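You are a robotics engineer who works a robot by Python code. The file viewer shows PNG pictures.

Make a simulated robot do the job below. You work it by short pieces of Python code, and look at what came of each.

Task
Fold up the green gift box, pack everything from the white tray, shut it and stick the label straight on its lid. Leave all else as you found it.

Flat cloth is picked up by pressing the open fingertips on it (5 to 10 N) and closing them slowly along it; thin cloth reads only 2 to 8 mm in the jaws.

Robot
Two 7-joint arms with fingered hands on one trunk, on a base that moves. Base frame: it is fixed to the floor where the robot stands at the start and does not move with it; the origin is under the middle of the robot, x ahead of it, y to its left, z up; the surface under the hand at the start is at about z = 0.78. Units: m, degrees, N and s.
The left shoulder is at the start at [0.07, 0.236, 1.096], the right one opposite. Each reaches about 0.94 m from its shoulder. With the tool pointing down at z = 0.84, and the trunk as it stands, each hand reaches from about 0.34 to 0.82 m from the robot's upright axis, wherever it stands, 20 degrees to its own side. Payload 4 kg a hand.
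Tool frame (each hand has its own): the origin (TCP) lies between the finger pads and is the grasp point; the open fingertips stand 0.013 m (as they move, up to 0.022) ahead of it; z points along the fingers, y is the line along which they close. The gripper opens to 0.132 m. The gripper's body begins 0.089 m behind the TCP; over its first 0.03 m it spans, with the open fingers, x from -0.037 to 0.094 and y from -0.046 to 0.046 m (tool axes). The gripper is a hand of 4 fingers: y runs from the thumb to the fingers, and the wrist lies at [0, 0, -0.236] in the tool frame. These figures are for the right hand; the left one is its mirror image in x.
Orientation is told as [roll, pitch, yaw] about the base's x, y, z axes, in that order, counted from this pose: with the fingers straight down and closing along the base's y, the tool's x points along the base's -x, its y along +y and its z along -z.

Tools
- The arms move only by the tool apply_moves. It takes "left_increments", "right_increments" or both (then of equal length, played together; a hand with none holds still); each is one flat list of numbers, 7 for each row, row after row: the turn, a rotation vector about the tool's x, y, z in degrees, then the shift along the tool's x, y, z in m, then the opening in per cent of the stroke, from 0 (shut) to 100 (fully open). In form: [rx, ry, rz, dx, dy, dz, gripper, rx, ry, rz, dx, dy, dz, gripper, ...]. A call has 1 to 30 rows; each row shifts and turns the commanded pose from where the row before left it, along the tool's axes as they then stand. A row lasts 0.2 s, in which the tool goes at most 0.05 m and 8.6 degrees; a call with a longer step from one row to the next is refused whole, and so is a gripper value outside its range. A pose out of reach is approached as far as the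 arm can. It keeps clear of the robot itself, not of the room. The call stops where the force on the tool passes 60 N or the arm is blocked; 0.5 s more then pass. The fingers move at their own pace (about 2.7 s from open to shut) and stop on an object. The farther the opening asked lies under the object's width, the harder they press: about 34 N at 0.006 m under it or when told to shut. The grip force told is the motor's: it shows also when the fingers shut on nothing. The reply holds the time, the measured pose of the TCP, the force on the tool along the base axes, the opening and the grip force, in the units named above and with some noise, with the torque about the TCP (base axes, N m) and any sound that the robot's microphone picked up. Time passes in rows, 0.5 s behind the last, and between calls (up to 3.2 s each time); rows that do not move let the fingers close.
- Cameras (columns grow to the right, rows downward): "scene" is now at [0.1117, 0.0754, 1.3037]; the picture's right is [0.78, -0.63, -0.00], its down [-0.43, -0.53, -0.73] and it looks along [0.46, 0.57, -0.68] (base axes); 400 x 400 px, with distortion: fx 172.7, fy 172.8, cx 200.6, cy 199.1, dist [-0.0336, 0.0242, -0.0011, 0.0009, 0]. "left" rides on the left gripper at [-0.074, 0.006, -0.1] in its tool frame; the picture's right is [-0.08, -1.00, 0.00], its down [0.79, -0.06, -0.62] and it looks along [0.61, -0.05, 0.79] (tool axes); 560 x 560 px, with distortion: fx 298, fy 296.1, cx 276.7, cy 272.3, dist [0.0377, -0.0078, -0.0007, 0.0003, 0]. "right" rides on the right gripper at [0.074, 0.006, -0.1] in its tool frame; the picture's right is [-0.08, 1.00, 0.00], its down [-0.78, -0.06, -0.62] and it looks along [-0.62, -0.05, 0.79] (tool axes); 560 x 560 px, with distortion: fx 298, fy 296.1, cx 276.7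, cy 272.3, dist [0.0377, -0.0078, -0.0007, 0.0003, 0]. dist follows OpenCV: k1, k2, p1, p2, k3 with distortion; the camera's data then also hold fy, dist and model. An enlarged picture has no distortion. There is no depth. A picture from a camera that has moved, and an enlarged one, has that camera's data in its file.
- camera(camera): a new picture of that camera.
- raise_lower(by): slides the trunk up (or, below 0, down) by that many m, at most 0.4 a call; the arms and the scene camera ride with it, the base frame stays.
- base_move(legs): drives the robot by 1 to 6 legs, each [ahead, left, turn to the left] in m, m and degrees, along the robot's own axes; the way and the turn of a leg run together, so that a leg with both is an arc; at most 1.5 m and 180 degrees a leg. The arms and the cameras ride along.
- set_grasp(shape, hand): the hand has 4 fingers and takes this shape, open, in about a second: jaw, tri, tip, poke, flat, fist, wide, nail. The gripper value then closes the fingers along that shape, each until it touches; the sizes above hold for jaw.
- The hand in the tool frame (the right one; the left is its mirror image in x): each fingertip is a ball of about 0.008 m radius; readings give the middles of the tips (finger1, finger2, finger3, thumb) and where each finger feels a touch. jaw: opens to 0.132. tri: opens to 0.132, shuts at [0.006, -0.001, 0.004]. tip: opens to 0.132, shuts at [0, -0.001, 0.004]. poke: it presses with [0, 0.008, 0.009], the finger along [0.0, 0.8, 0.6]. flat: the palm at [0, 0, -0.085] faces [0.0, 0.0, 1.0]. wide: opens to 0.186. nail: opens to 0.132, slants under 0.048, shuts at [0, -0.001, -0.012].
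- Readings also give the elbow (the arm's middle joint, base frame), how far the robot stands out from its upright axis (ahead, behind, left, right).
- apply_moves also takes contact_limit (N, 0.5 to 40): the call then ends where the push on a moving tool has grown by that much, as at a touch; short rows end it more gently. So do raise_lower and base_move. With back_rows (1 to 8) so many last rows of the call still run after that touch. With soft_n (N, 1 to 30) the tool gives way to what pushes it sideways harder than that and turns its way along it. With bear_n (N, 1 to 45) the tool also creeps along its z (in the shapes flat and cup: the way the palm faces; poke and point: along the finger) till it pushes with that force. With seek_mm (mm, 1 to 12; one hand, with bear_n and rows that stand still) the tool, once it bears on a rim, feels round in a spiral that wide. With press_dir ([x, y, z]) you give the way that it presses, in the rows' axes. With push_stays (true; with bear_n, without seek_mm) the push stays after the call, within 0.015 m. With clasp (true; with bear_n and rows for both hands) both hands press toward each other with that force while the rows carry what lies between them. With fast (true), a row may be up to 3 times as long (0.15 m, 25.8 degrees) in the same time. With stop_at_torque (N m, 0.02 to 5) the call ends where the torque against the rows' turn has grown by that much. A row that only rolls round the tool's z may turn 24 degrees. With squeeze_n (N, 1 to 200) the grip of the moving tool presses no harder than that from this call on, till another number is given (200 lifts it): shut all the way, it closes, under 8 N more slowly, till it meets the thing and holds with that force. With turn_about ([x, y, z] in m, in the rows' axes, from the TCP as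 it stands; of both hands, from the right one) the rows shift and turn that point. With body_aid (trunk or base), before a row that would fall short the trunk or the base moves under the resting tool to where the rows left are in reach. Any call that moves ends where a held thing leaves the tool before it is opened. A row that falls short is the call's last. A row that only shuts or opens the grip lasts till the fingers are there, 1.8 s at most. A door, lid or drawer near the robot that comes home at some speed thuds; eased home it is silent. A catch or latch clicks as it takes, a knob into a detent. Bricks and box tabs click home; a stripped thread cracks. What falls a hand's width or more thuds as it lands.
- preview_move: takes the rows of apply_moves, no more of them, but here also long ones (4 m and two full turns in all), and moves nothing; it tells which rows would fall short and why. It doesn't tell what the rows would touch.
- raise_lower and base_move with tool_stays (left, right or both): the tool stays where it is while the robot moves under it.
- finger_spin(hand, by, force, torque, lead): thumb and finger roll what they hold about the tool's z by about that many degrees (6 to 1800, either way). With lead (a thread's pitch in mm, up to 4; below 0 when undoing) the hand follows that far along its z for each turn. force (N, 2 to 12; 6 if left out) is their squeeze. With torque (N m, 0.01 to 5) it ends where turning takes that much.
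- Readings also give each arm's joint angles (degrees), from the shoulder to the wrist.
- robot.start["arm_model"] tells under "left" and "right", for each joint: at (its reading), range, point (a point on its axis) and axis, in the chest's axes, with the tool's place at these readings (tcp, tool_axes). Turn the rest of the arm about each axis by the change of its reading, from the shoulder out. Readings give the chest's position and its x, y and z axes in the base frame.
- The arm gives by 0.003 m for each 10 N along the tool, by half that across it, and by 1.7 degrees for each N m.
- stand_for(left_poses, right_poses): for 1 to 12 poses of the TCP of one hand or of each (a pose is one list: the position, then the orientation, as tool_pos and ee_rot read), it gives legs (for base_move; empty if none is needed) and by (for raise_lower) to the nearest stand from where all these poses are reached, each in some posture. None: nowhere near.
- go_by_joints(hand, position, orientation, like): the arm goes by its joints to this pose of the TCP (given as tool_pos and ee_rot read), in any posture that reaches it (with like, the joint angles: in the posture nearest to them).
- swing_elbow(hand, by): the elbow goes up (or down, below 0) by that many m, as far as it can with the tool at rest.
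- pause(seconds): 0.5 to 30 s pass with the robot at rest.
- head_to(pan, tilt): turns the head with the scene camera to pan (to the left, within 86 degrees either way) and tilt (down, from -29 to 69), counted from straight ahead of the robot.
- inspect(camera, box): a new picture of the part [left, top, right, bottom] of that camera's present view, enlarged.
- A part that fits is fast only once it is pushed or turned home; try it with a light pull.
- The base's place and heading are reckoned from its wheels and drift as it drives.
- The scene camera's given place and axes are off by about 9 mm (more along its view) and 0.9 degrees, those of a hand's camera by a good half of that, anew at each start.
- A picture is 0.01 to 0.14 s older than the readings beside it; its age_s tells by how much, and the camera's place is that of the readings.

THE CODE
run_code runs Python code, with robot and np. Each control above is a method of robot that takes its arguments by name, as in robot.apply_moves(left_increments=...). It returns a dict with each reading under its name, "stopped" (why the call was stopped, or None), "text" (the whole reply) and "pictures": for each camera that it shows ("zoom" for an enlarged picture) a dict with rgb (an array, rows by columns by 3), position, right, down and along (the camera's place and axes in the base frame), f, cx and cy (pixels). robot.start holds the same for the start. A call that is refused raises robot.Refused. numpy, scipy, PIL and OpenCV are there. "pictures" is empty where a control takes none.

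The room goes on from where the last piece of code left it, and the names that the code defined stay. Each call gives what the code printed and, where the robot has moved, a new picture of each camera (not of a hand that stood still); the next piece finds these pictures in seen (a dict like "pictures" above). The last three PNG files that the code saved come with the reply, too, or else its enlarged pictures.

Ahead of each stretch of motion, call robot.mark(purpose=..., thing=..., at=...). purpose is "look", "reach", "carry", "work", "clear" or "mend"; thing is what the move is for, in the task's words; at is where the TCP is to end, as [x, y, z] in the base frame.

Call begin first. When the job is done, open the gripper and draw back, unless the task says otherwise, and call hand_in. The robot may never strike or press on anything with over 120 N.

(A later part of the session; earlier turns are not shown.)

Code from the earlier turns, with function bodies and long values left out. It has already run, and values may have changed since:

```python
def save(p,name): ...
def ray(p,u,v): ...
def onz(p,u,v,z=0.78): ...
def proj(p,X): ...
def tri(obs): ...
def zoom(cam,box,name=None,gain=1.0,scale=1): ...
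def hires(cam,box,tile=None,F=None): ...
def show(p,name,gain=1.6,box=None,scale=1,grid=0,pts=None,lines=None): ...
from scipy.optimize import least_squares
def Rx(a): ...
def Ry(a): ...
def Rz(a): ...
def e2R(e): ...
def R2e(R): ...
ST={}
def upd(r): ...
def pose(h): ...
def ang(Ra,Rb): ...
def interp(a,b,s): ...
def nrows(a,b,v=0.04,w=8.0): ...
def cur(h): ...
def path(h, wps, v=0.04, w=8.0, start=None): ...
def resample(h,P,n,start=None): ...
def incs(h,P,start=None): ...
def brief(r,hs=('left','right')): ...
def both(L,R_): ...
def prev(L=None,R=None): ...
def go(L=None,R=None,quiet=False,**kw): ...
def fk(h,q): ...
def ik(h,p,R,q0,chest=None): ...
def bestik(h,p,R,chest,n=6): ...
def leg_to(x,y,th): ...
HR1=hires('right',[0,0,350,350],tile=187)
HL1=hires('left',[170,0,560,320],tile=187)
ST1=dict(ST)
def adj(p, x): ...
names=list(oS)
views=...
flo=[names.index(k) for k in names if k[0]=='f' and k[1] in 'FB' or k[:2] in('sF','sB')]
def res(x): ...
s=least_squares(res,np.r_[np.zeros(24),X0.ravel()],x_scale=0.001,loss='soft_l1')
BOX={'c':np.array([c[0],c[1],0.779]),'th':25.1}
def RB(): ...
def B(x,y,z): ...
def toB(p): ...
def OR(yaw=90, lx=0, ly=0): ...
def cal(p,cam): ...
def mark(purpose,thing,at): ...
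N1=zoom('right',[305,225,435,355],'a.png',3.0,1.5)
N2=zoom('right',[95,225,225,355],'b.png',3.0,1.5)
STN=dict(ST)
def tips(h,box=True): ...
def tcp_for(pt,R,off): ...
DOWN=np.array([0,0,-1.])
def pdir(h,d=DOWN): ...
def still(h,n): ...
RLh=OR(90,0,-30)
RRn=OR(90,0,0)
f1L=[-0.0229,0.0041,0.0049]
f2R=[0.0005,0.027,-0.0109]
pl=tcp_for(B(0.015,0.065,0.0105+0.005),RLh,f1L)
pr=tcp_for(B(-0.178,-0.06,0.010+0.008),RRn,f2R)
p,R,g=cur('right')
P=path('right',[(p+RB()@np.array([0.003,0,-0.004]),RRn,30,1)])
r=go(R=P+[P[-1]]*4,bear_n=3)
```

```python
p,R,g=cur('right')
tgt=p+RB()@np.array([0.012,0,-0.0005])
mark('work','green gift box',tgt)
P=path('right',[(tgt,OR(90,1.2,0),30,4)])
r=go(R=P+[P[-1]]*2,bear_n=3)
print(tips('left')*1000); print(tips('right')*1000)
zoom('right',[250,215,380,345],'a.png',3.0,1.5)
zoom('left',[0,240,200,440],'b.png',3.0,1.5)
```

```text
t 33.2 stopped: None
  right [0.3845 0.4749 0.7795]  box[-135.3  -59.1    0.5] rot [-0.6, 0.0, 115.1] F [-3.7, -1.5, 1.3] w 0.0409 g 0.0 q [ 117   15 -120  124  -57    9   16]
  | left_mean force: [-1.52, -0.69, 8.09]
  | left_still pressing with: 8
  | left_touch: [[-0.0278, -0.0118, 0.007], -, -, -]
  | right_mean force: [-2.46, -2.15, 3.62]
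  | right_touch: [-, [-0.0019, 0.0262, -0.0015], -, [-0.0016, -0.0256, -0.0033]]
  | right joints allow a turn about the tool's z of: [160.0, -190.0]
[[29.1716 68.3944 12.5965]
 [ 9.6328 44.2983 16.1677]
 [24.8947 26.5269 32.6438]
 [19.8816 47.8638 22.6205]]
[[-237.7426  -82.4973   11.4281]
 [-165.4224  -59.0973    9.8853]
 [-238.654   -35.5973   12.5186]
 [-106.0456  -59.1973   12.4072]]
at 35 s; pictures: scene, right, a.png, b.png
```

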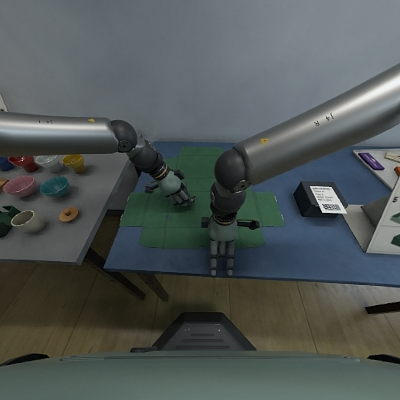

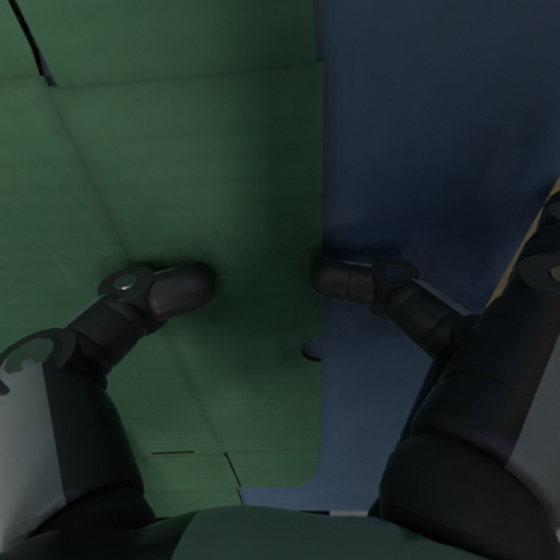

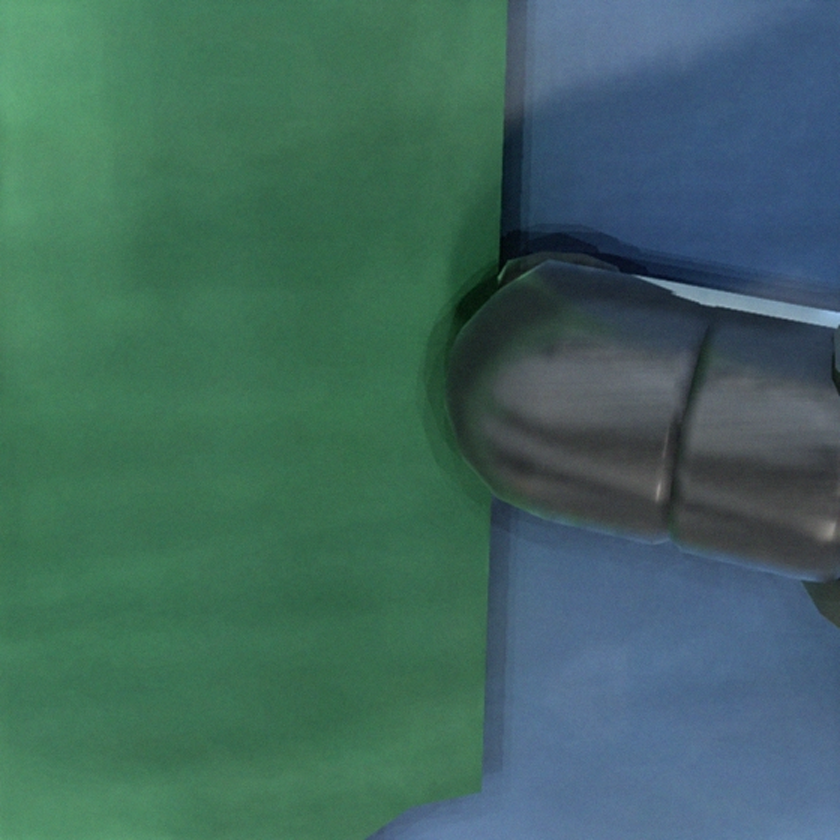

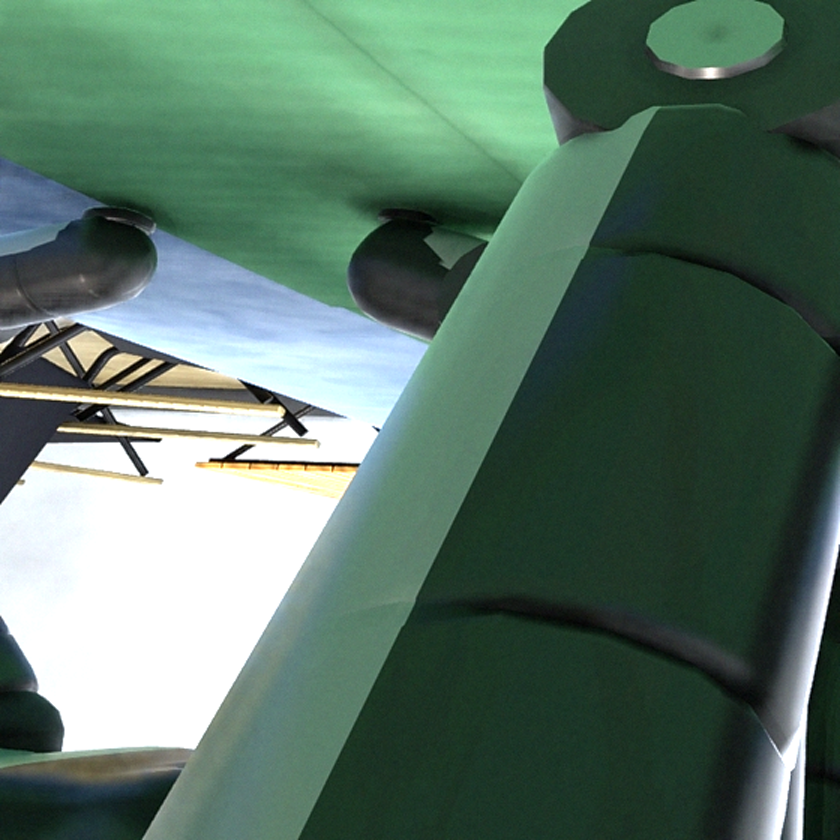

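```python
p,R,g=cur('right')
mark('work','green gift box',p+RB()@np.array([0.002,0,0.012]))
P=path('right',[(p+RB()@np.array([0.0005,0,0.004]),R,30,2),(p+RB()@np.array([0.002,0,0.012]),R,30,2)])
r=go(R=P+[P[-1]]*2)
print(tips('left')*1000); print(tips('right')*1000)
zoom('right',[250,215,380,345],'a.png',3.0,1.5)
zoom('left',[0,240,200,440],'b.png',3.0,1.5)
```

```text
t 37.6 stopped: None
  right [0.3878 0.4764 0.7904]  box[-131.7  -59.1   11.4] rot [-0.6, 0.1, 115.2] F [1.0, 0.8, 0.1] w 0.04 g 0.1 q [ 118   15 -119  124  -58   11   16]
  | left_mean force: [0.15, -0.24, 7.74]
  | left_still pressing with: 8
  | left_touch: [[-0.028, -0.0118, 0.0071], -, -, -]
  | right_mean force: [0.18, -0.28, -0.14]
  | right joints allow a turn about the tool's z of: [160.0, -190.0]
[[29.0791 66.8076 14.1782]
 [ 9.9445 42.5945 17.1738]
 [23.1106 24.3729 33.2469]
 [20.4981 45.4774 23.2136]]
[[-234.0769  -82.6984   22.3689]
 [-159.5094  -59.169    21.9093]
 [-235.0702  -35.7983   23.3776]
 [-102.4208  -59.167    23.3074]]
at 39 s; pictures: scene, right, a.png, b.png
```

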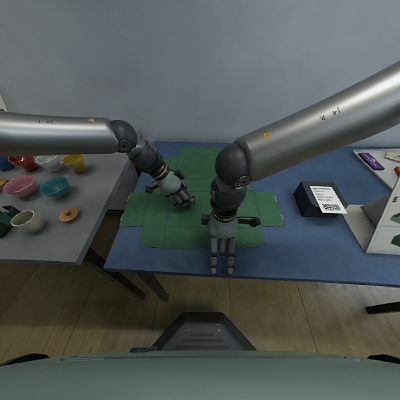

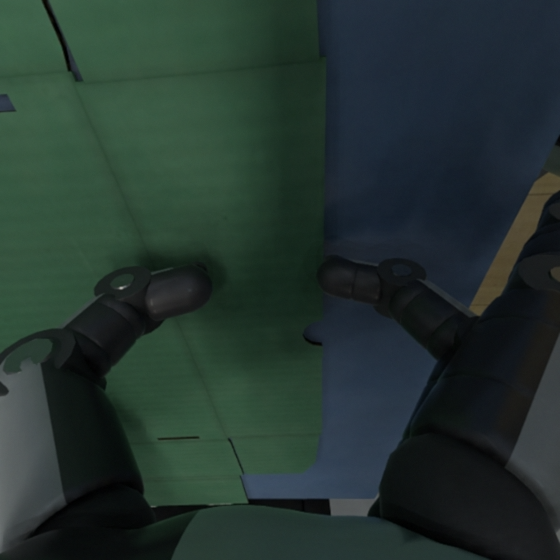

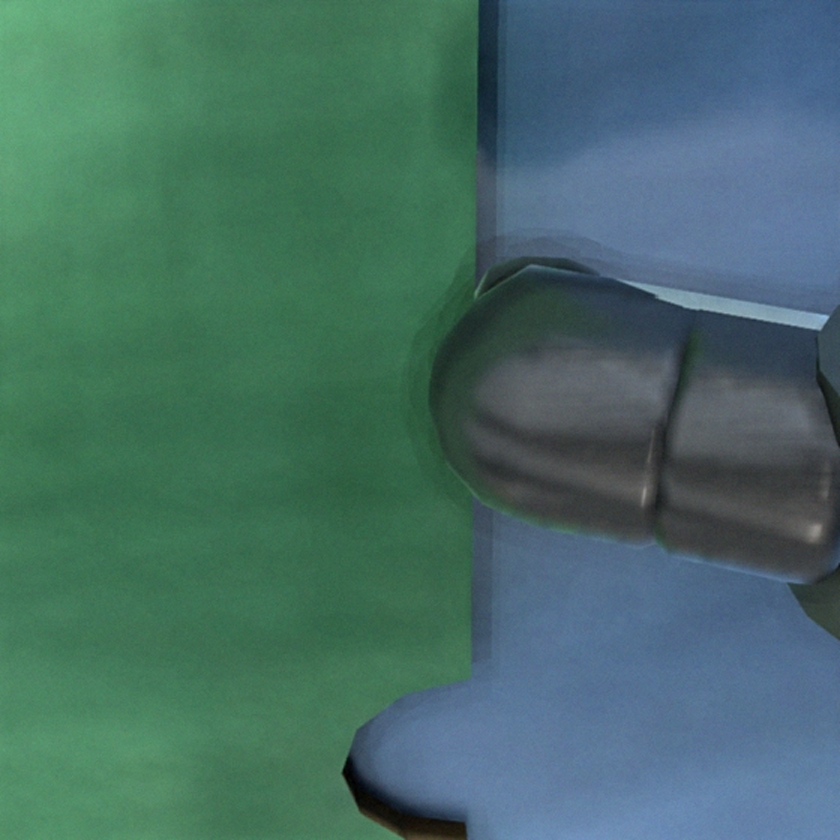

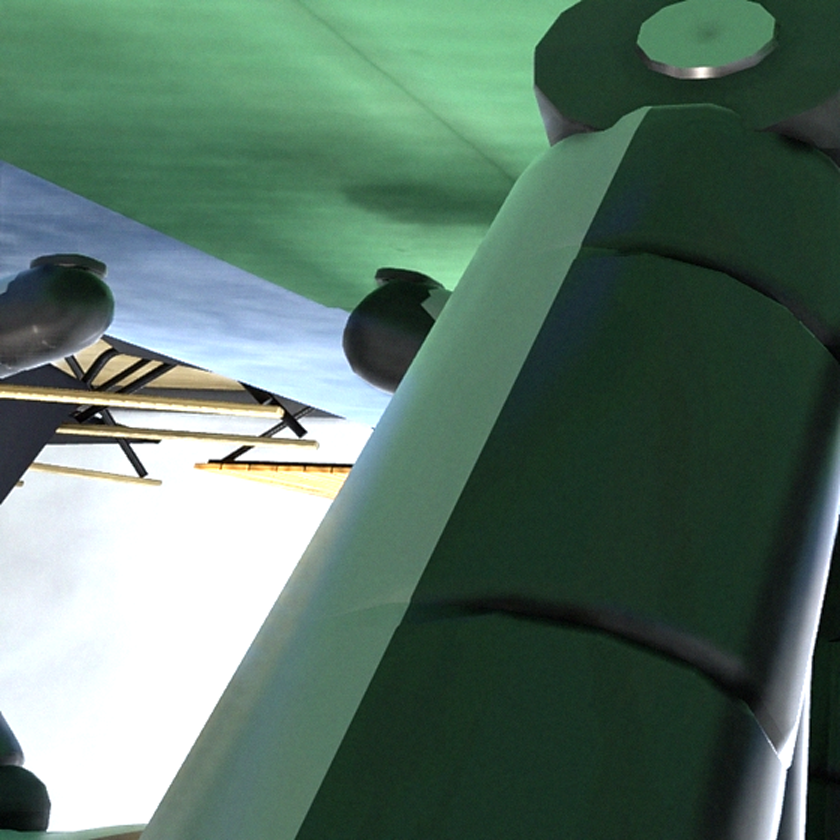

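```python
Zl=zoom('left',[0,285,94,379]); show(Zl,'a.png',3.0,box=[0,40,200,240],scale=4,grid=20)
Zr=zoom('right',[300,235,394,329]); show(Zr,'b.png',3.0,box=[60,80,360,380],scale=3,grid=20)
Zs=zoom('scene',[190,215,257,282]); show(Zs,'c.png',2.5,scale=2)
print(toB(Zl['position']),toB(Zr['position']))
print(proj(cal(Zl,'left'),tips('right',False)),proj(cal(Zr,'right'),tips('right',False)))
print(proj(Zl,tips('right',False)),proj(Zr,tips('right',False)))
```

```text
[0.0125 0.1606 0.0747] [-0.138  -0.1328  0.1106]
[[-372.7648  197.0701]
 [  93.5464  168.4776]
 [-822.0457   98.523 ]
 [ 581.5546  197.3775]] [[1651.3107 -153.3274]
 [ 265.0248  238.0667]
 [1311.8613  453.0317]
 [-593.3342  293.6566]]
[[-391.1846  150.4179]
 [  79.2167  126.5061]
 [-841.0101   43.1831]
 [ 568.0518  161.4644]] [[1744.0543 -154.5191]
 [ 303.7046  255.2721]
 [1384.1063  470.8249]
 [-571.8023  315.6554]]
at 44 s; pictures: a.png, b.png, c.png
```

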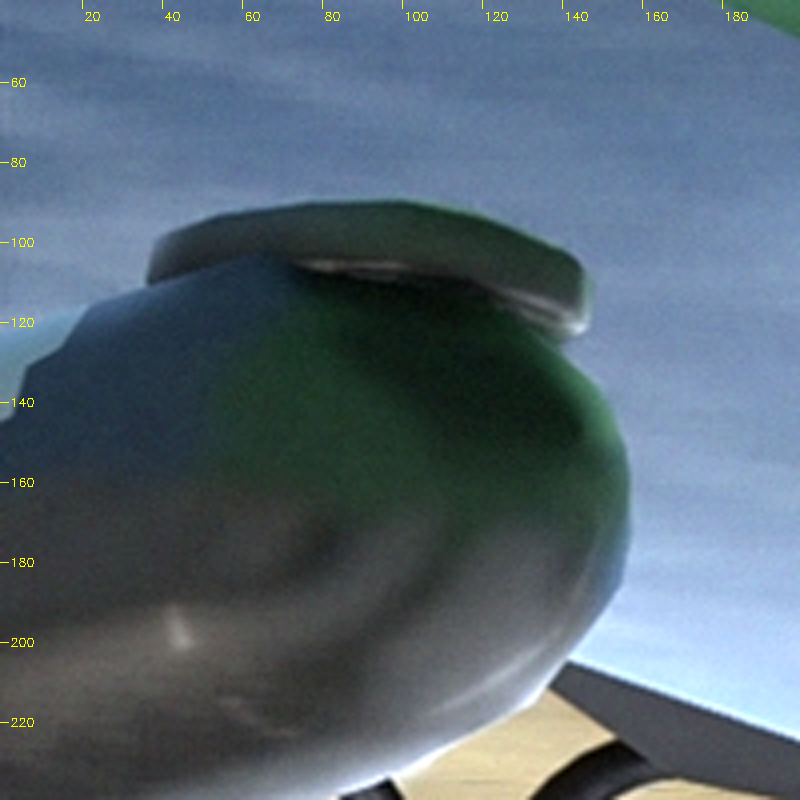

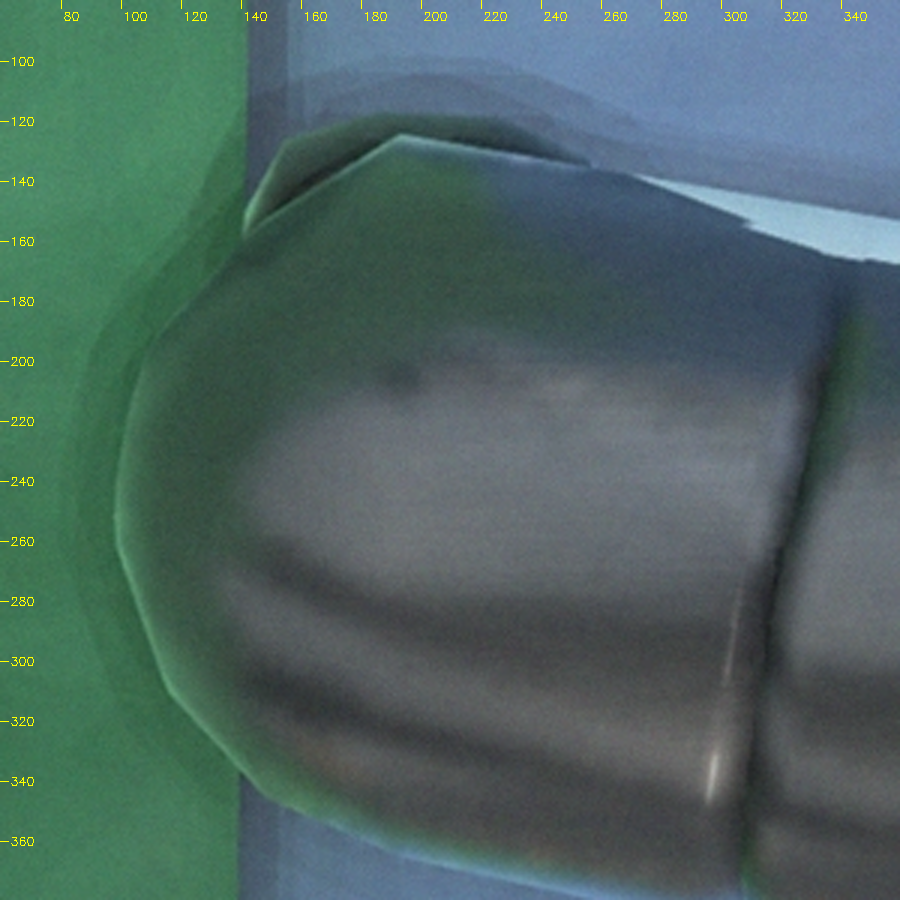

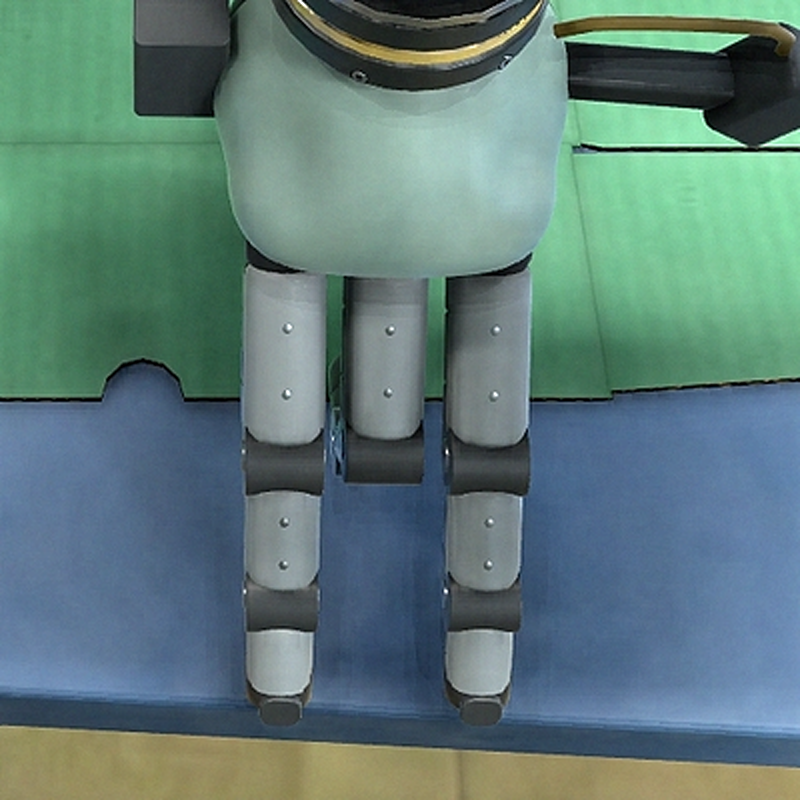

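```python
def tool_pt(p,cam,u,v,st,z=None,x=None):
    q=cal(p,cam); o,d=ray(q,u,v); P=np.array(st[cam+'_tool_pos']); R=e2R(st[cam+'_ee_rot'])
    o=R.T@(o-P); d=R.T@d
    t=(z-o[2])/d[2] if z is not None else (x-o[0])/d[0]
    return o+t*d
print(tool_pt(N1,'right',63/1.5,330/1.5,STN,z=-0.011),tool_pt(N2,'right',758/1.5,400/1.5,STN,z=-0.0133))
print(tool_pt(N1,'right',600/1.5,288/1.5,STN,x=0.0095),tool_pt(N2,'right',187/1.5,360/1.5,STN,x=0.0105))
BOX['c'][2]=0.780
T=0.0025
def flat_lines():
    L=[[(-.0843,-.125),(-.0843,.125),(.0843,.125),(.0843,-.125),(-.0843,-.125)],[(-.1613,-.124),(-.1613,.124)],[(.161,-.124),(.161,.124)]]
    for s in(1,-1):
        L+=[[(-.1613,s*.124),(-.155,s*.1775),(-.143,s*.202),(-.09,s*.202)],[(.16,s*.124),(.155,s*.1775),(.143,s*.202),(.09,s*.202)],[(-.0843,s*.125),(-.0843,s*.205),(.0843,s*.205),(.0843,s*.125)],[(-.078,s*.205),(-.078,s*.287),(.078,s*.287),(.078,s*.205)],[(.161,s*.117),(.324,s*.117),(.291,s*.183),(.232,s*.183)]]
    return [[B(x,y,T) for x,y in l] for l in L]
HS=hires('scene',[112,140,290,258],tile=90); show(cal(HS,'scene'),'a.png',1.8,grid=100,lines=flat_lines(),scale=1.4)
pr_=robot.camera(camera='right')['pictures']['right']; show(cal(pr_,'right'),'b.png',2,grid=100,scale=1.6,lines=flat_lines()[:2])
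```

```text
[ 0.0008  0.0153 -0.011 ] [-0.0001 -0.0235 -0.0133]
[ 0.0095  0.0425 -0.0204] [ 0.0105 -0.0517 -0.0199]
at 49 s; pictures: a.png, b.png
```

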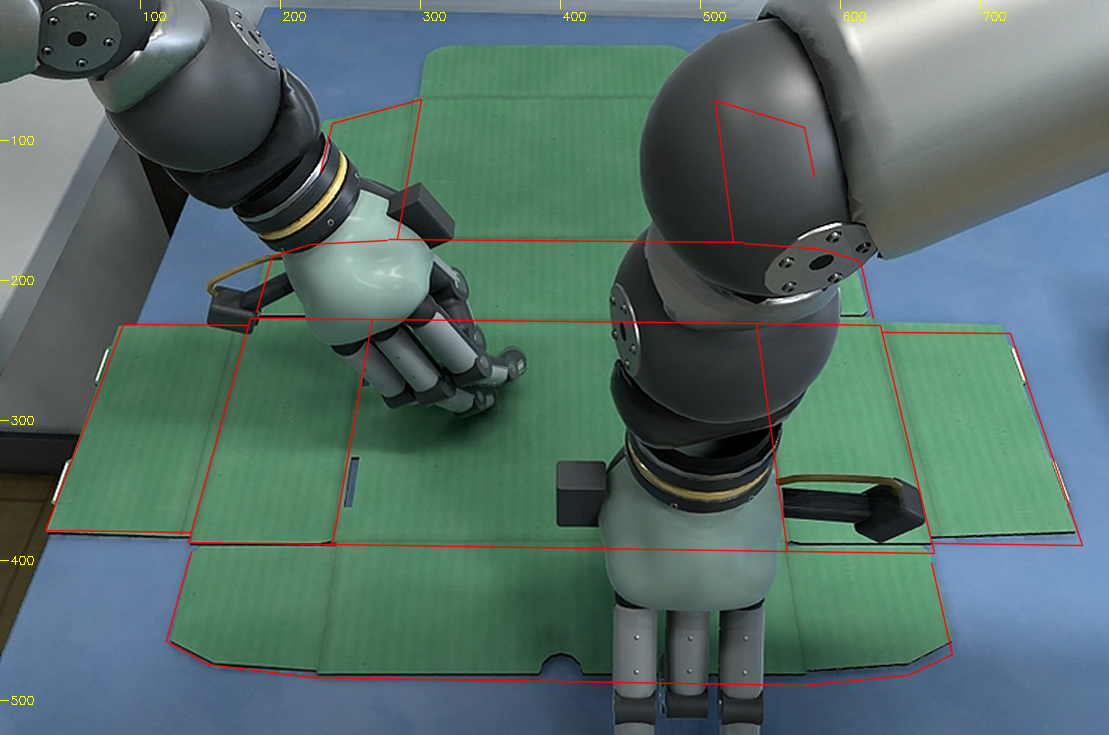

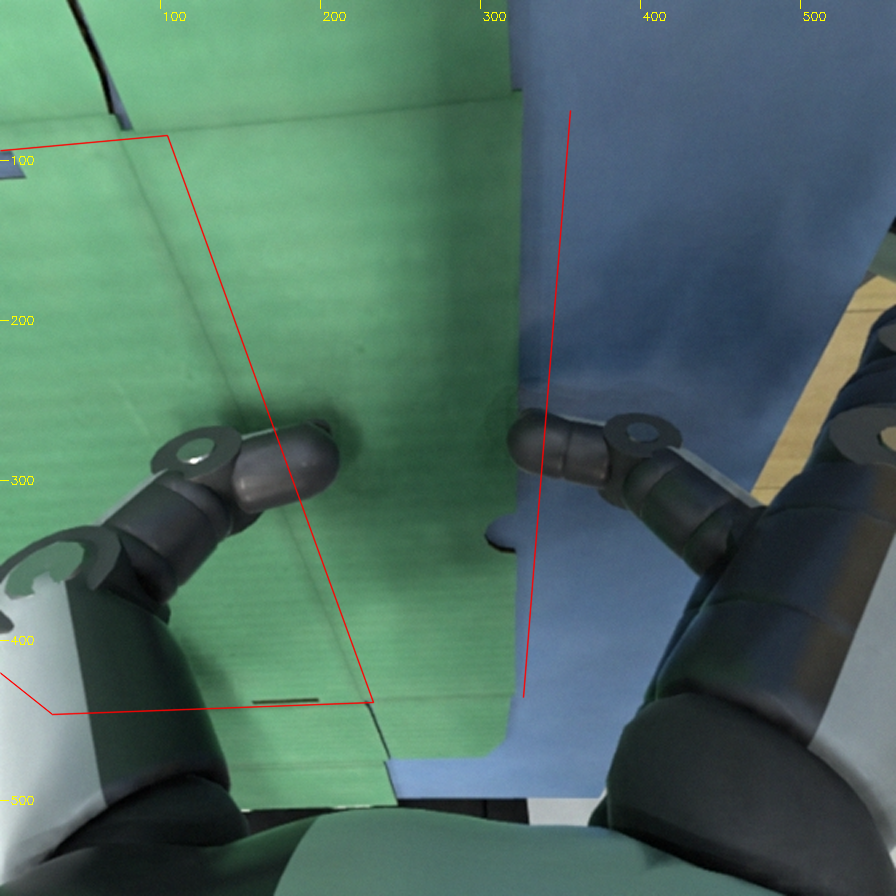

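```python
def tipw(st,h,i): return np.array(st[h+'_tool_pos'])+e2R(st[h+'_ee_rot'])@np.array(st[h+'_fingertips'][i])
HS0=views[0][0]
extra=[(1,N1,tipw(STN,'right',1),(131,222),5),(1,N2,tipw(STN,'right',3),(403,268),5),
       (1,HR1,tipw(ST1,'right',3),(275,808),6),(2,HL1,tipw(ST1,'left',3),(908,800),6),
       (2,Zl,tipw(ST,'right',1),(90,165),8),
       (0,HS0,tipw(ST1,'right',3),(912,272),2.5),(0,HS0,tipw(ST1,'left',3),(60,170),2.5),(0,HS0,tipw(ST1,'right',2),(953,558),3),
       (0,Zs,tipw(ST,'right',2),(140,343),3),(0,Zs,tipw(ST,'right',0),(240,343),3)]
def res2(x):
    o=[res(x)]; X=x[24:].reshape(-1,3)
    for i,p,Pw,uv,sg in extra: o.append((proj(adj(p,x[6*i:6*i+6]),Pw)[0]-np.array(uv))/sg)
    o.append([(X[flo,2].mean()-0.7825)/0.0005]); o.append((X[:,2]-0.7825)/0.001)
    return np.concatenate(o)
s2=least_squares(res2,s.x,x_scale=0.001,loss='soft_l1'); print(s2.cost)
for i in range(4): print(s2.x[6*i:6*i+3]*1000,np.degrees(s2.x[6*i+3:6*i+6]))
for i,p,Pw,uv,sg in extra: print(proj(adj(p,s2.x[6*i:6*i+6]),Pw)[0]-np.array(uv))
CAL={'scene':s2.x[0:6].copy(),'right':s2.x[6:12].copy(),'left':s2.x[12:18].copy()}
X=dict(zip(names,s2.x[24:].reshape(-1,3)))
c=np.mean([X[k] for k in('fFL','fFR','fBR','fBL')],0)
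yv=(X['fFL']-X['fFR']+X['fBL']-X['fBR']); yv[2]=0; yv/=np.linalg.norm(yv); xv=np.array([yv[1],-yv[0],0])
print(c,np.degrees(np.arctan2(xv[1],xv[0])))
for k,v in X.items(): print(k,np.round([(v-c)@xv*1000,(v-c)@yv*1000,(v-c)[2]*1000],1),end='; ')
def fitbox(obs,setit=True):
    # obs: (picture, cam, (u,v), (x,y,z) in the box frame)
    def f(x):
        return np.concatenate([(proj(cal(p,cam),np.array([x[0],x[1],0.78])+Rz(x[2])@np.array(m))[0]-np.array(uv))/p['f']*np.linalg.norm(p['position']-B(*m))*1000 for p,cam,uv,m in obs])
    s=least_squares(f,[BOX['c'][0],BOX['c'][1],BOX['th']],x_scale=[.001,.001,.2])
    print('\nbox',s.x,'moved',toB([s.x[0],s.x[1],0.78])*1000,'res mm',np.round(s.fun,1))
    if setit: BOX['c']=np.array([s.x[0],s.x[1],0.78]); BOX['th']=s.x[2]
k=1.4
fitbox([(HS,'scene',(47/k,532/k),(-.078,.287,T)),(HS,'scene',(1075/k,532/k),(-.078,-.287,T)),(HS,'scene',(1002/k,325/k),(.078,-.287,T)),(HS,'scene',(539/k,673/k),(-.1613,.0113,T)),(HS,'scene',(582/k,673/k),(-.1613,-.0113,T)),(pr_,'right',(130/1.6,130/1.6),(-.0843,-.125,T)),(pr_,'right',(523/1.6,91/1.6),(-.1613,-.1245,T)),(pr_,'right',(367/1.6,702/1.6),(-.0843,.125,T))])
print(tips('right')*1000,tips('left')*1000)
```

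```text
47.35975538561349
[-2.701  -4.9267  4.3278] [-0.0356 -0.2779  0.1645]
[ 3.7088  0.7674 -1.7296] [-0.2087  0.471  -0.2262]
[-2.707  -0.8985  5.7671] [ 0.2056 -0.4304  0.8346]
[-3.1095 -3.0874  2.4479] [ 0.0195 -0.3255  0.0461]
[12.2144 -6.6326]
[-2.9446  4.9341]
[1.015 1.937]
[-5.39   -3.0787]
[-4.3874  2.5628]
[ 0.0641 -2.3781]
[ 3.0938 -0.8074]
[-1.6108 -0.0216]
[-1.7424 -3.7652]
[-0.7387 -3.6561]
[0.48   0.5829 0.7825] 25.05809652316621
fFL [-83.5 123.9  -0. ]; fFR [ -83.7 -124.5    0. ]; fBL [ 83.5 124.2  -0. ]; fBR [  83.7 -123.5   -0. ]; sFLa [-26.9 119.7   0. ]; sFLb [-61.2 119.6   0. ]; sBLa [ 60.6 119.8   0. ]; sBLb [ 26.1 119.7   0. ]; sFRa [ -26.6 -119.2    0. ]; sFRb [ -60.7 -119.3    0. ]; sBRa [  61.2 -118.8    0. ]; sBRb [  26.8 -118.9    0. ]; frontL [-160.   123.2   -0.4]; frontR [-159.2 -123.9    0.1]; notch1 [-160.1   11.     0.3]; notch2 [-159.9  -11.5    0.4]; earFL_tipout [-142.   201.    -0.6]; earFL_mid [-154.2  176.5   -0.2]; earFR_tipout [-141.6 -201.    -0.4]; earFR_mid [-153.9 -176.5    0. ]; sL_f [-84.  203.7  -0.6]; sR_f [ -83.7 -203.8   -0.1]; sL_b [ 84.  204.   -0.6]; sR_b [  82.8 -203.2   -0. ]; earBL1 [140.4 201.6   0.5]; earBLmid [154.  176.   -0.5]; earBR1 [ 141.9 -200.2   -0.2]; lidBL [159.5 116.8   0.6]; lidBR [ 158.6 -116.     2.5]; lidTL [320.8 116.1  -0.2]; lidTR [ 319.8 -115.    -0.4]; wingL1 [289.9 183.9  -0.1]; wingL2 [229.5 184.3   0.2]; wingR1 [ 289.  -181.4    0.2]; wingR2 [ 230.4 -181.6   -0.2]; sLi_f [-77.9 284.7   0.4]; sLi_b [ 76.  286.2   0. ]; sRi_b [  76.6 -284.4   -0.5]; 
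box [ 0.4845  0.5867 25.8678] moved [ 2.6723 -0.2708  0.    ] res mm [-3.3 -0.9  1.9 -0.5  0.5 -2.1 -1.7  0.5 -0.7  0.5 -1.5 -1.   2.2 -0.2 -0.7 -0.3]
[[-237.8324  -79.2478   21.3689]
 [-162.9563  -56.7197   20.9093]
 [-238.1972  -32.3385   22.3776]
 [-105.8728  -57.4826   22.3074]] [[27.3033 66.7186 13.1782]
 [ 7.846  42.7641 16.1738]
 [20.7668 24.3677 32.2469]
 [18.4373 45.5052 22.2136]]
at 49 s; pictures: none, as the robot has not moved
```

```python
mark('mend','green gift box',pose('left')[0])
r=go(L=still('left',3),bear_n=18,push_stays=True,press_dir=pdir('left'))
RRn=OR(90,1.0,0)
pr=tcp_for(B(-0.170,-0.05,0.012),RRn,f2R)
mark('mend','green gift box',pr)
P=path('right',[(pr+[0,0,0.005],RRn,30,1),(pr,RRn,30,1)])
r=go(R=P+[P[-1]]*5,bear_n=7)
print(tips('right')*1000)
p,R,g=cur('right')
P=path('right',[(p+RB()@np.array([0.013,0,0]),R,30,5)])
r=go(R=P+[P[-1]]*2,bear_n=7)
print(tips('left')*1000); print(tips('right')*1000)
zoom('right',[250,215,380,345],'a.png',3.0,1.5)
zoom('left',[0,240,140,380],'b.png',3.0,1.5)
```

```text
t 50.5 stopped: None
  left [0.4802 0.6349 0.8006]  box[17.1 45.2 20.6] rot [-0.6, 30.1, 114.9] F [-5.7, -2.8, 15.5] w 0.0 g 34.1 q [ 107   35 -119  100  -40   21  -19]
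  | left_mean force: [-2.95, -1.67, 13.87]
  | left_still pressing with: 18
  | left_touch: [[-0.0285, -0.0141, 0.0051], -, -, -]
  | right_mean force: [-0.11, -0.08, -0.12]
  | left joints allow a turn about the tool's z of: [160.0, -200.0]
t 52.7 stopped: None
  right [0.3791 0.4808 0.7786]  box[-141.1  -49.3   -1.4] rot [-1.6, 0.2, 115.4] F [1.3, -1.2, 8.6] w 0.0398 g 0.1 q [ 117   13 -120  124  -58    8   17]
  | left_mean force: [-4.4, -2.71, 17.86]
  | left_still pressing with: 18
  | left_touch: [[-0.0277, -0.0132, 0.0059], -, -, -]
  | right_mean force: [2.01, -0.62, 7.39]
  | right_touch: [-, -, -, [-0.0005, -0.0272, -0.0041]]
  | right joints allow a turn about the tool's z of: [160.0, -200.0]
[[-243.838   -71.8368    7.8206]
 [-167.7637  -48.5513    9.4565]
 [-244.3854  -24.9273    8.7313]
 [-111.8238  -49.6987   12.1221]]
t 54.9 stopped: None
  right [0.3866 0.4836 0.7782]  box[-133.1  -50.1   -1.8] rot [-0.7, 0.1, 115.6] F [-4.8, -0.6, 5.8] w 0.0425 g 5.0 q [ 116   14 -120  122  -58   10   15]
  | left_mean force: [-3.26, -2.29, 17.35]
  | left_still pressing with: 18
  | left_touch: [[-0.028, -0.0149, 0.0037], -, -, -]
  | right_mean force: [-5.17, -2.08, 6.85]
  | right_touch: [[0.0228, 0.0991, -0.0033], [-0.0003, 0.0272, -0.0041], [-0.0234, 0.0987, -0.0035], [-0.0006, -0.026, -0.0047]]
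  | right joints allow a turn about the tool's z of: [160.0, -190.0]
[[28.4783 68.8285 13.7696]
 [ 6.8479 42.7862 13.1487]
 [21.906  26.3038 31.5714]
 [15.3974 47.652  22.1638]]
[[-232.7941  -72.5806    6.0239]
 [-164.4194  -49.8947    9.018 ]
 [-231.8924  -26.7827    6.9524]
 [-107.3472  -49.8567   11.7149]]
at 57 s; pictures: scene, right, a.png, b.png
```

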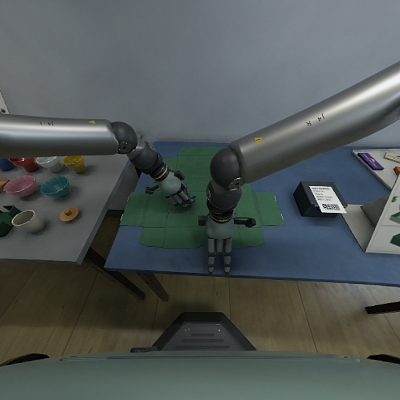

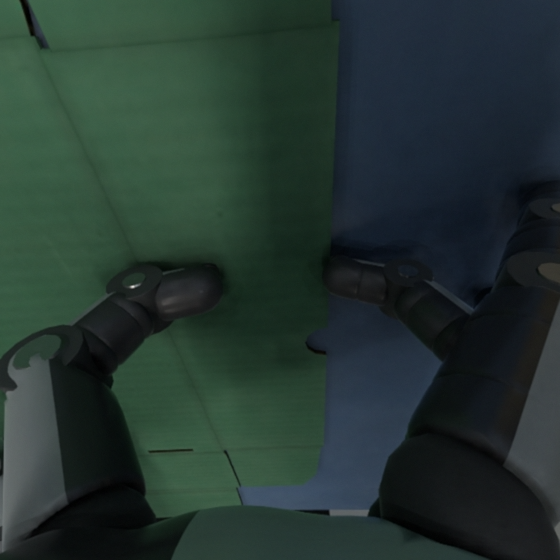

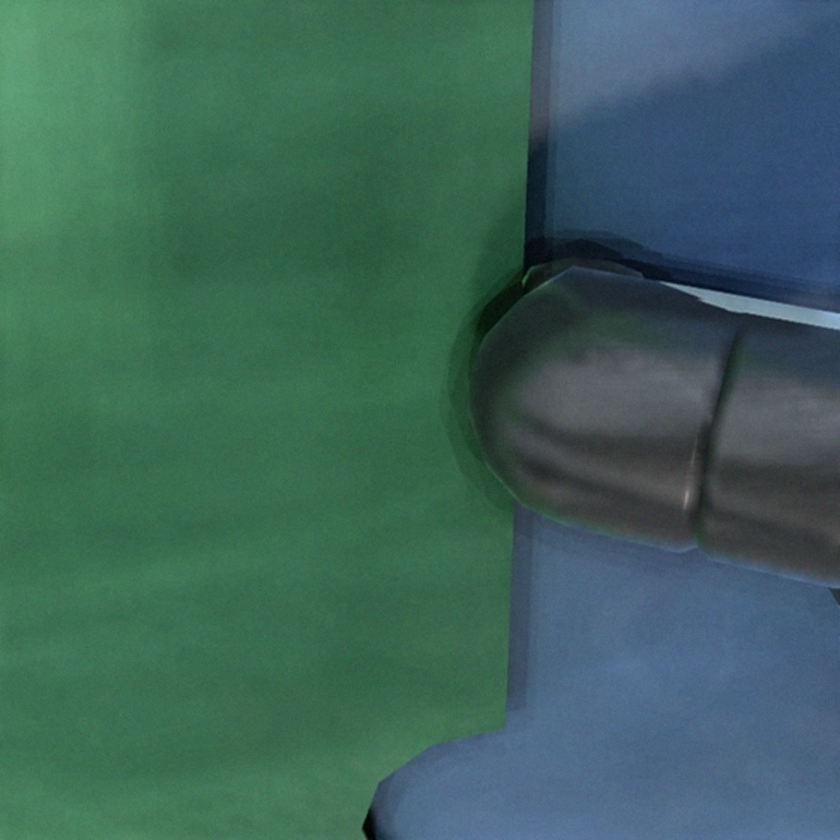

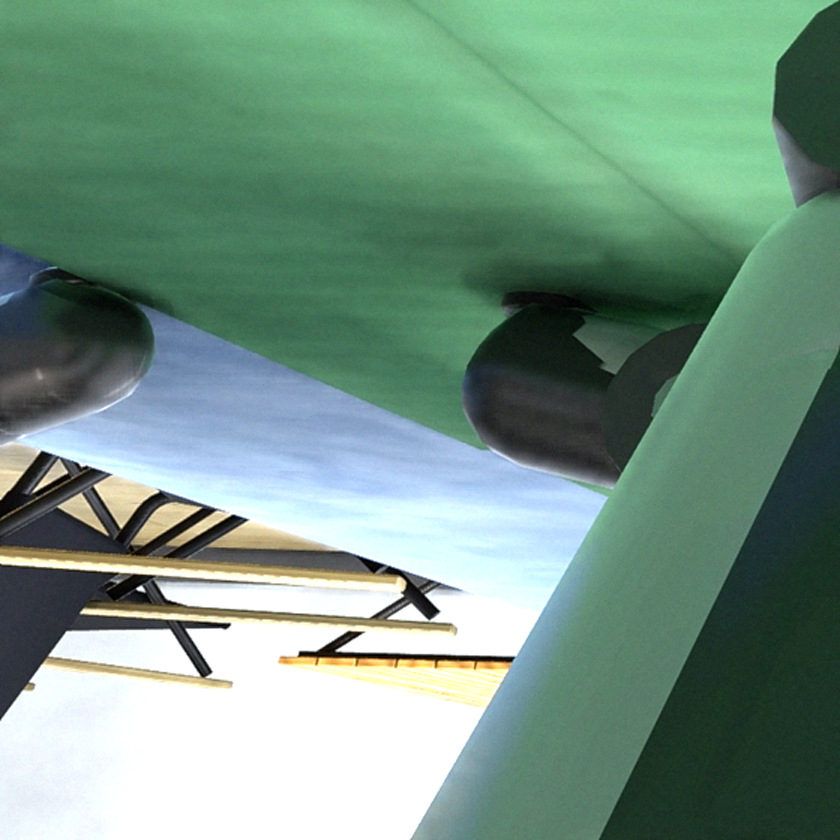

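```python
p,R,g=cur('right')
mark('work','green gift box',p+[0,0,0.008])
P=path('right',[(p+RB()@np.array([0.0,0,0.009]),R,30,5)])
r=go(R=P+[P[-1]]*2)
print(tips('left')*1000); print(tips('right')*1000)
zoom('right',[250,215,380,345],'a.png',3.0,1.5)
zoom('left',[0,240,140,380],'b.png',3.0,1.5)
```

```text
t 58.3 stopped: stopped in row 3 (right hand): the held thing left the tool; the commanded pose is now the measured one
  right [0.3853 0.4836 0.7808]  box[-134.3  -49.5    0.8] rot [-0.1, 0.2, 115.7] F [-0.3, -0.3, 0.3] w 0.0396 g 0.1 q [ 116   14 -120  122  -58   10   14]
  | left_still pressing with: 18
  | left_touch: [[-0.0281, -0.0149, 0.0037], -, -, -]
  | right_touch: [-, [-0.0029, 0.0251, -0.0029], -, -]
  | right joints allow a turn about the tool's z of: [160.0, -190.0]
  | stopped in row 3 (right hand): the held thing left the tool; the commanded pose is now the measured one
[[30.2598 68.6413 12.5937]
 [ 7.3753 42.9922 13.1487]
 [23.7114 26.3779 30.8291]
 [15.6427 48.2649 21.6867]]
[[-239.1466  -72.3374   14.698 ]
 [-163.173   -49.5731   10.8502]
 [-236.8077  -26.1516   12.4406]
 [-104.0772  -49.3356   13.8519]]
at 60 s; pictures: scene, a.png, b.png
```

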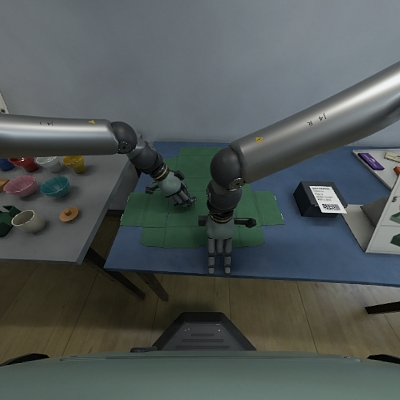

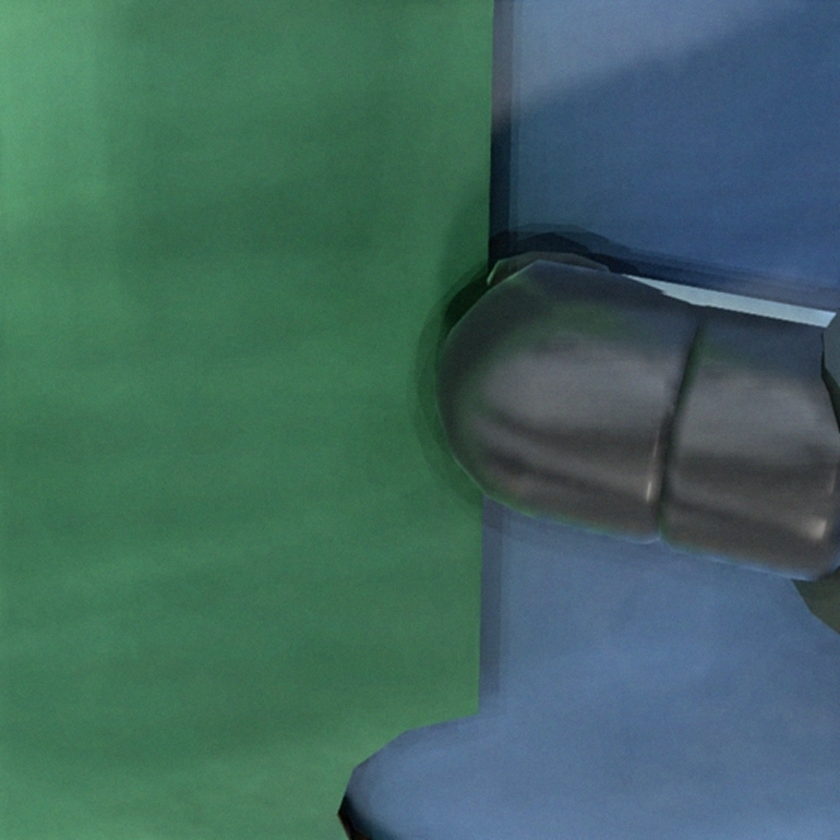

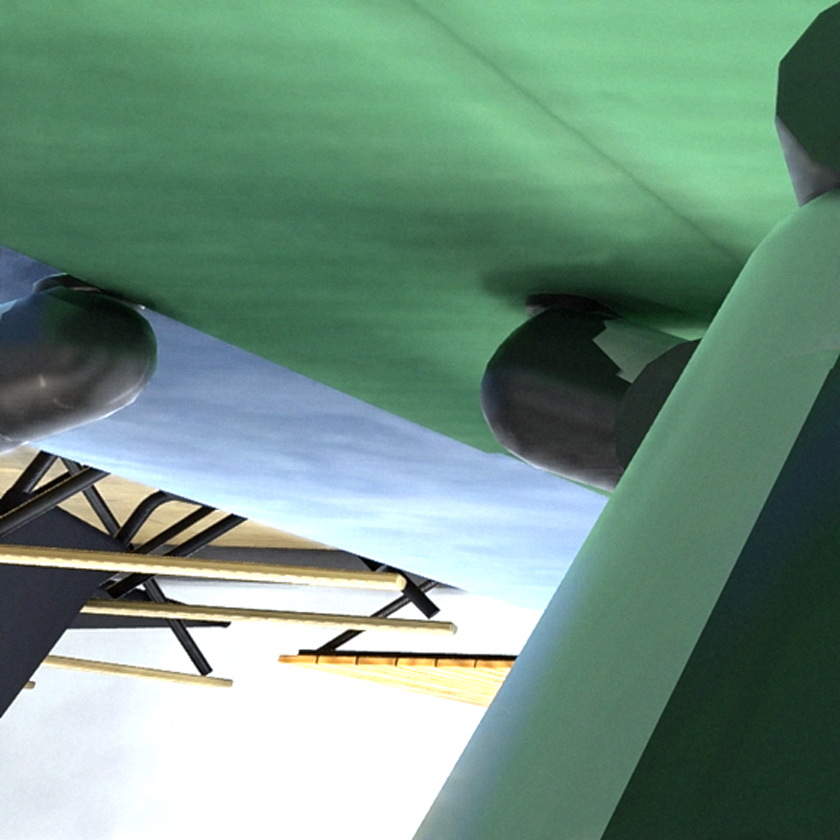

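```python
p,R,g=cur('right')
mark('work','green gift box',p+[0,0,0.010])
p1=p+RB()@np.array([0.003,0,-0.0005])
P=path('right',[(p1,R,30,2),(p1,R,30,3),(p1+RB()@np.array([0.0005,0,0.010]),R,30,7)])
r=go(R=P+[P[-1]]*2,bear_n=4,press_dir=pdir('right',RB()@np.array([1.,0,0])))
print(tips('left')*1000); print(tips('right')*1000)
zoom('right',[250,215,380,345],'a.png',3.0,1.5)
zoom('left',[0,240,140,380],'b.png',3.0,1.5)
```

```text
t 64.0 stopped: None
  right [0.3913 0.4849 0.7887]  box[-128.3  -50.9    8.7] rot [-0.2, 0.2, 115.7] F [-0.7, -0.8, 0.5] w 0.0382 g 0.0 q [ 117   14 -119  121  -58   12   14]
  | left_mean force: [-2.2, -0.84, 18.7]
  | left_still pressing with: 18
  | left_touch: [[-0.0285, -0.0146, 0.004], -, -, -]
  | right_mean force: [-0.02, 0.09, -0.13]
  | right joints allow a turn about the tool's z of: [160.0, -190.0]
[[30.3523 68.3596 11.8557]
 [ 7.4677 42.7114 12.4562]
 [21.5091 26.412  29.9898]
 [15.8197 46.9971 21.4527]]
[[-228.8979  -74.1062   20.2311]
 [-155.6259  -50.4227   19.6032]
 [-230.862   -27.6002   20.1614]
 [ -98.4339  -51.585    21.1063]]
at 66 s; pictures: scene, right, a.png, b.png
```

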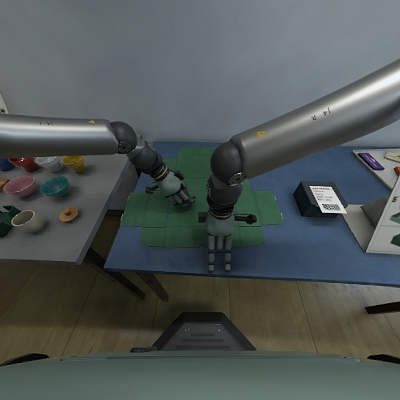

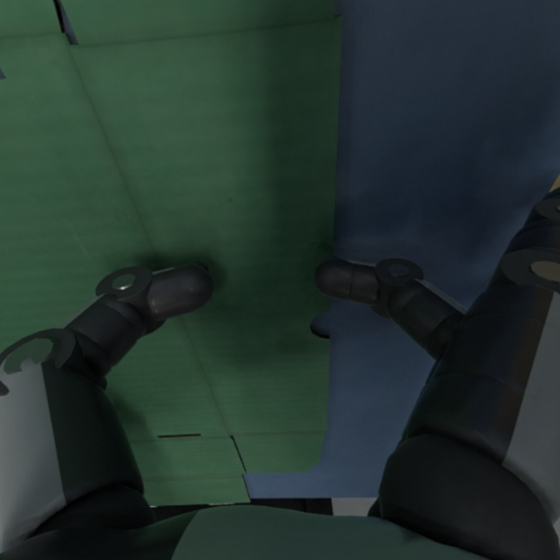

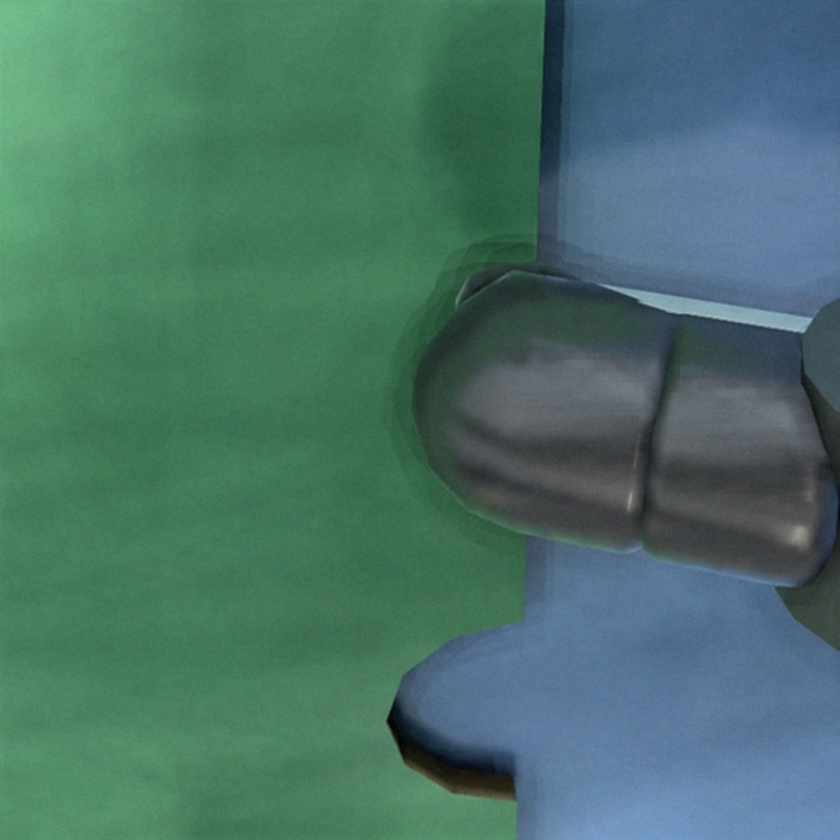

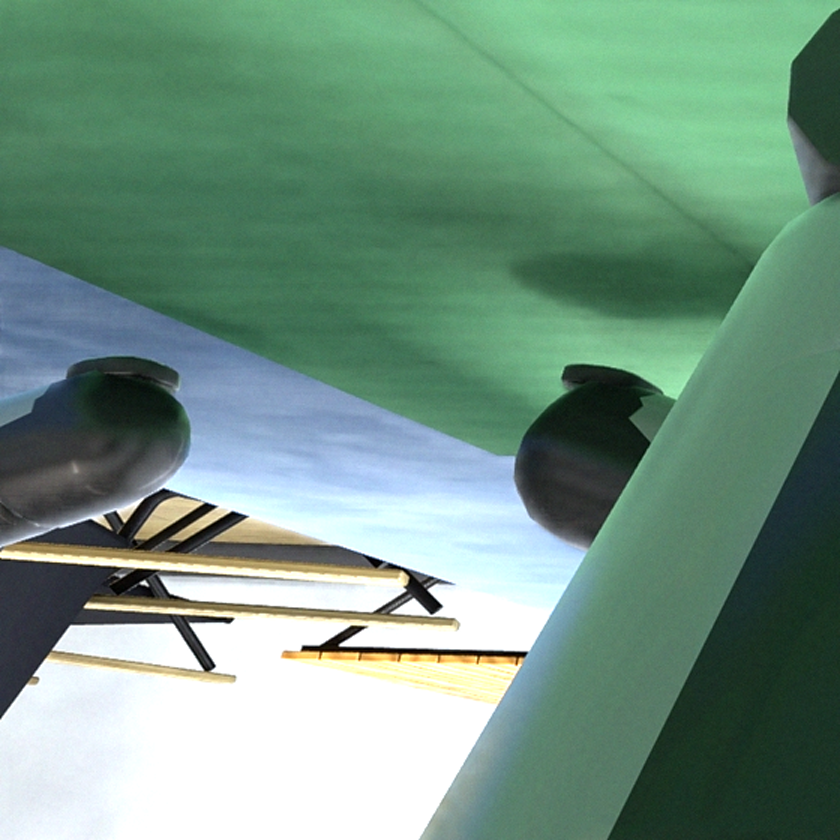

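```python
HT=hires('scene',[60,125,400,300],tile=134); show(HT,'a.png',1.6,grid=100,scale=1.2)
print(HT['rgb'].shape)
```

```text
(524, 1011, 3)
at 70 s; pictures: a.png
```

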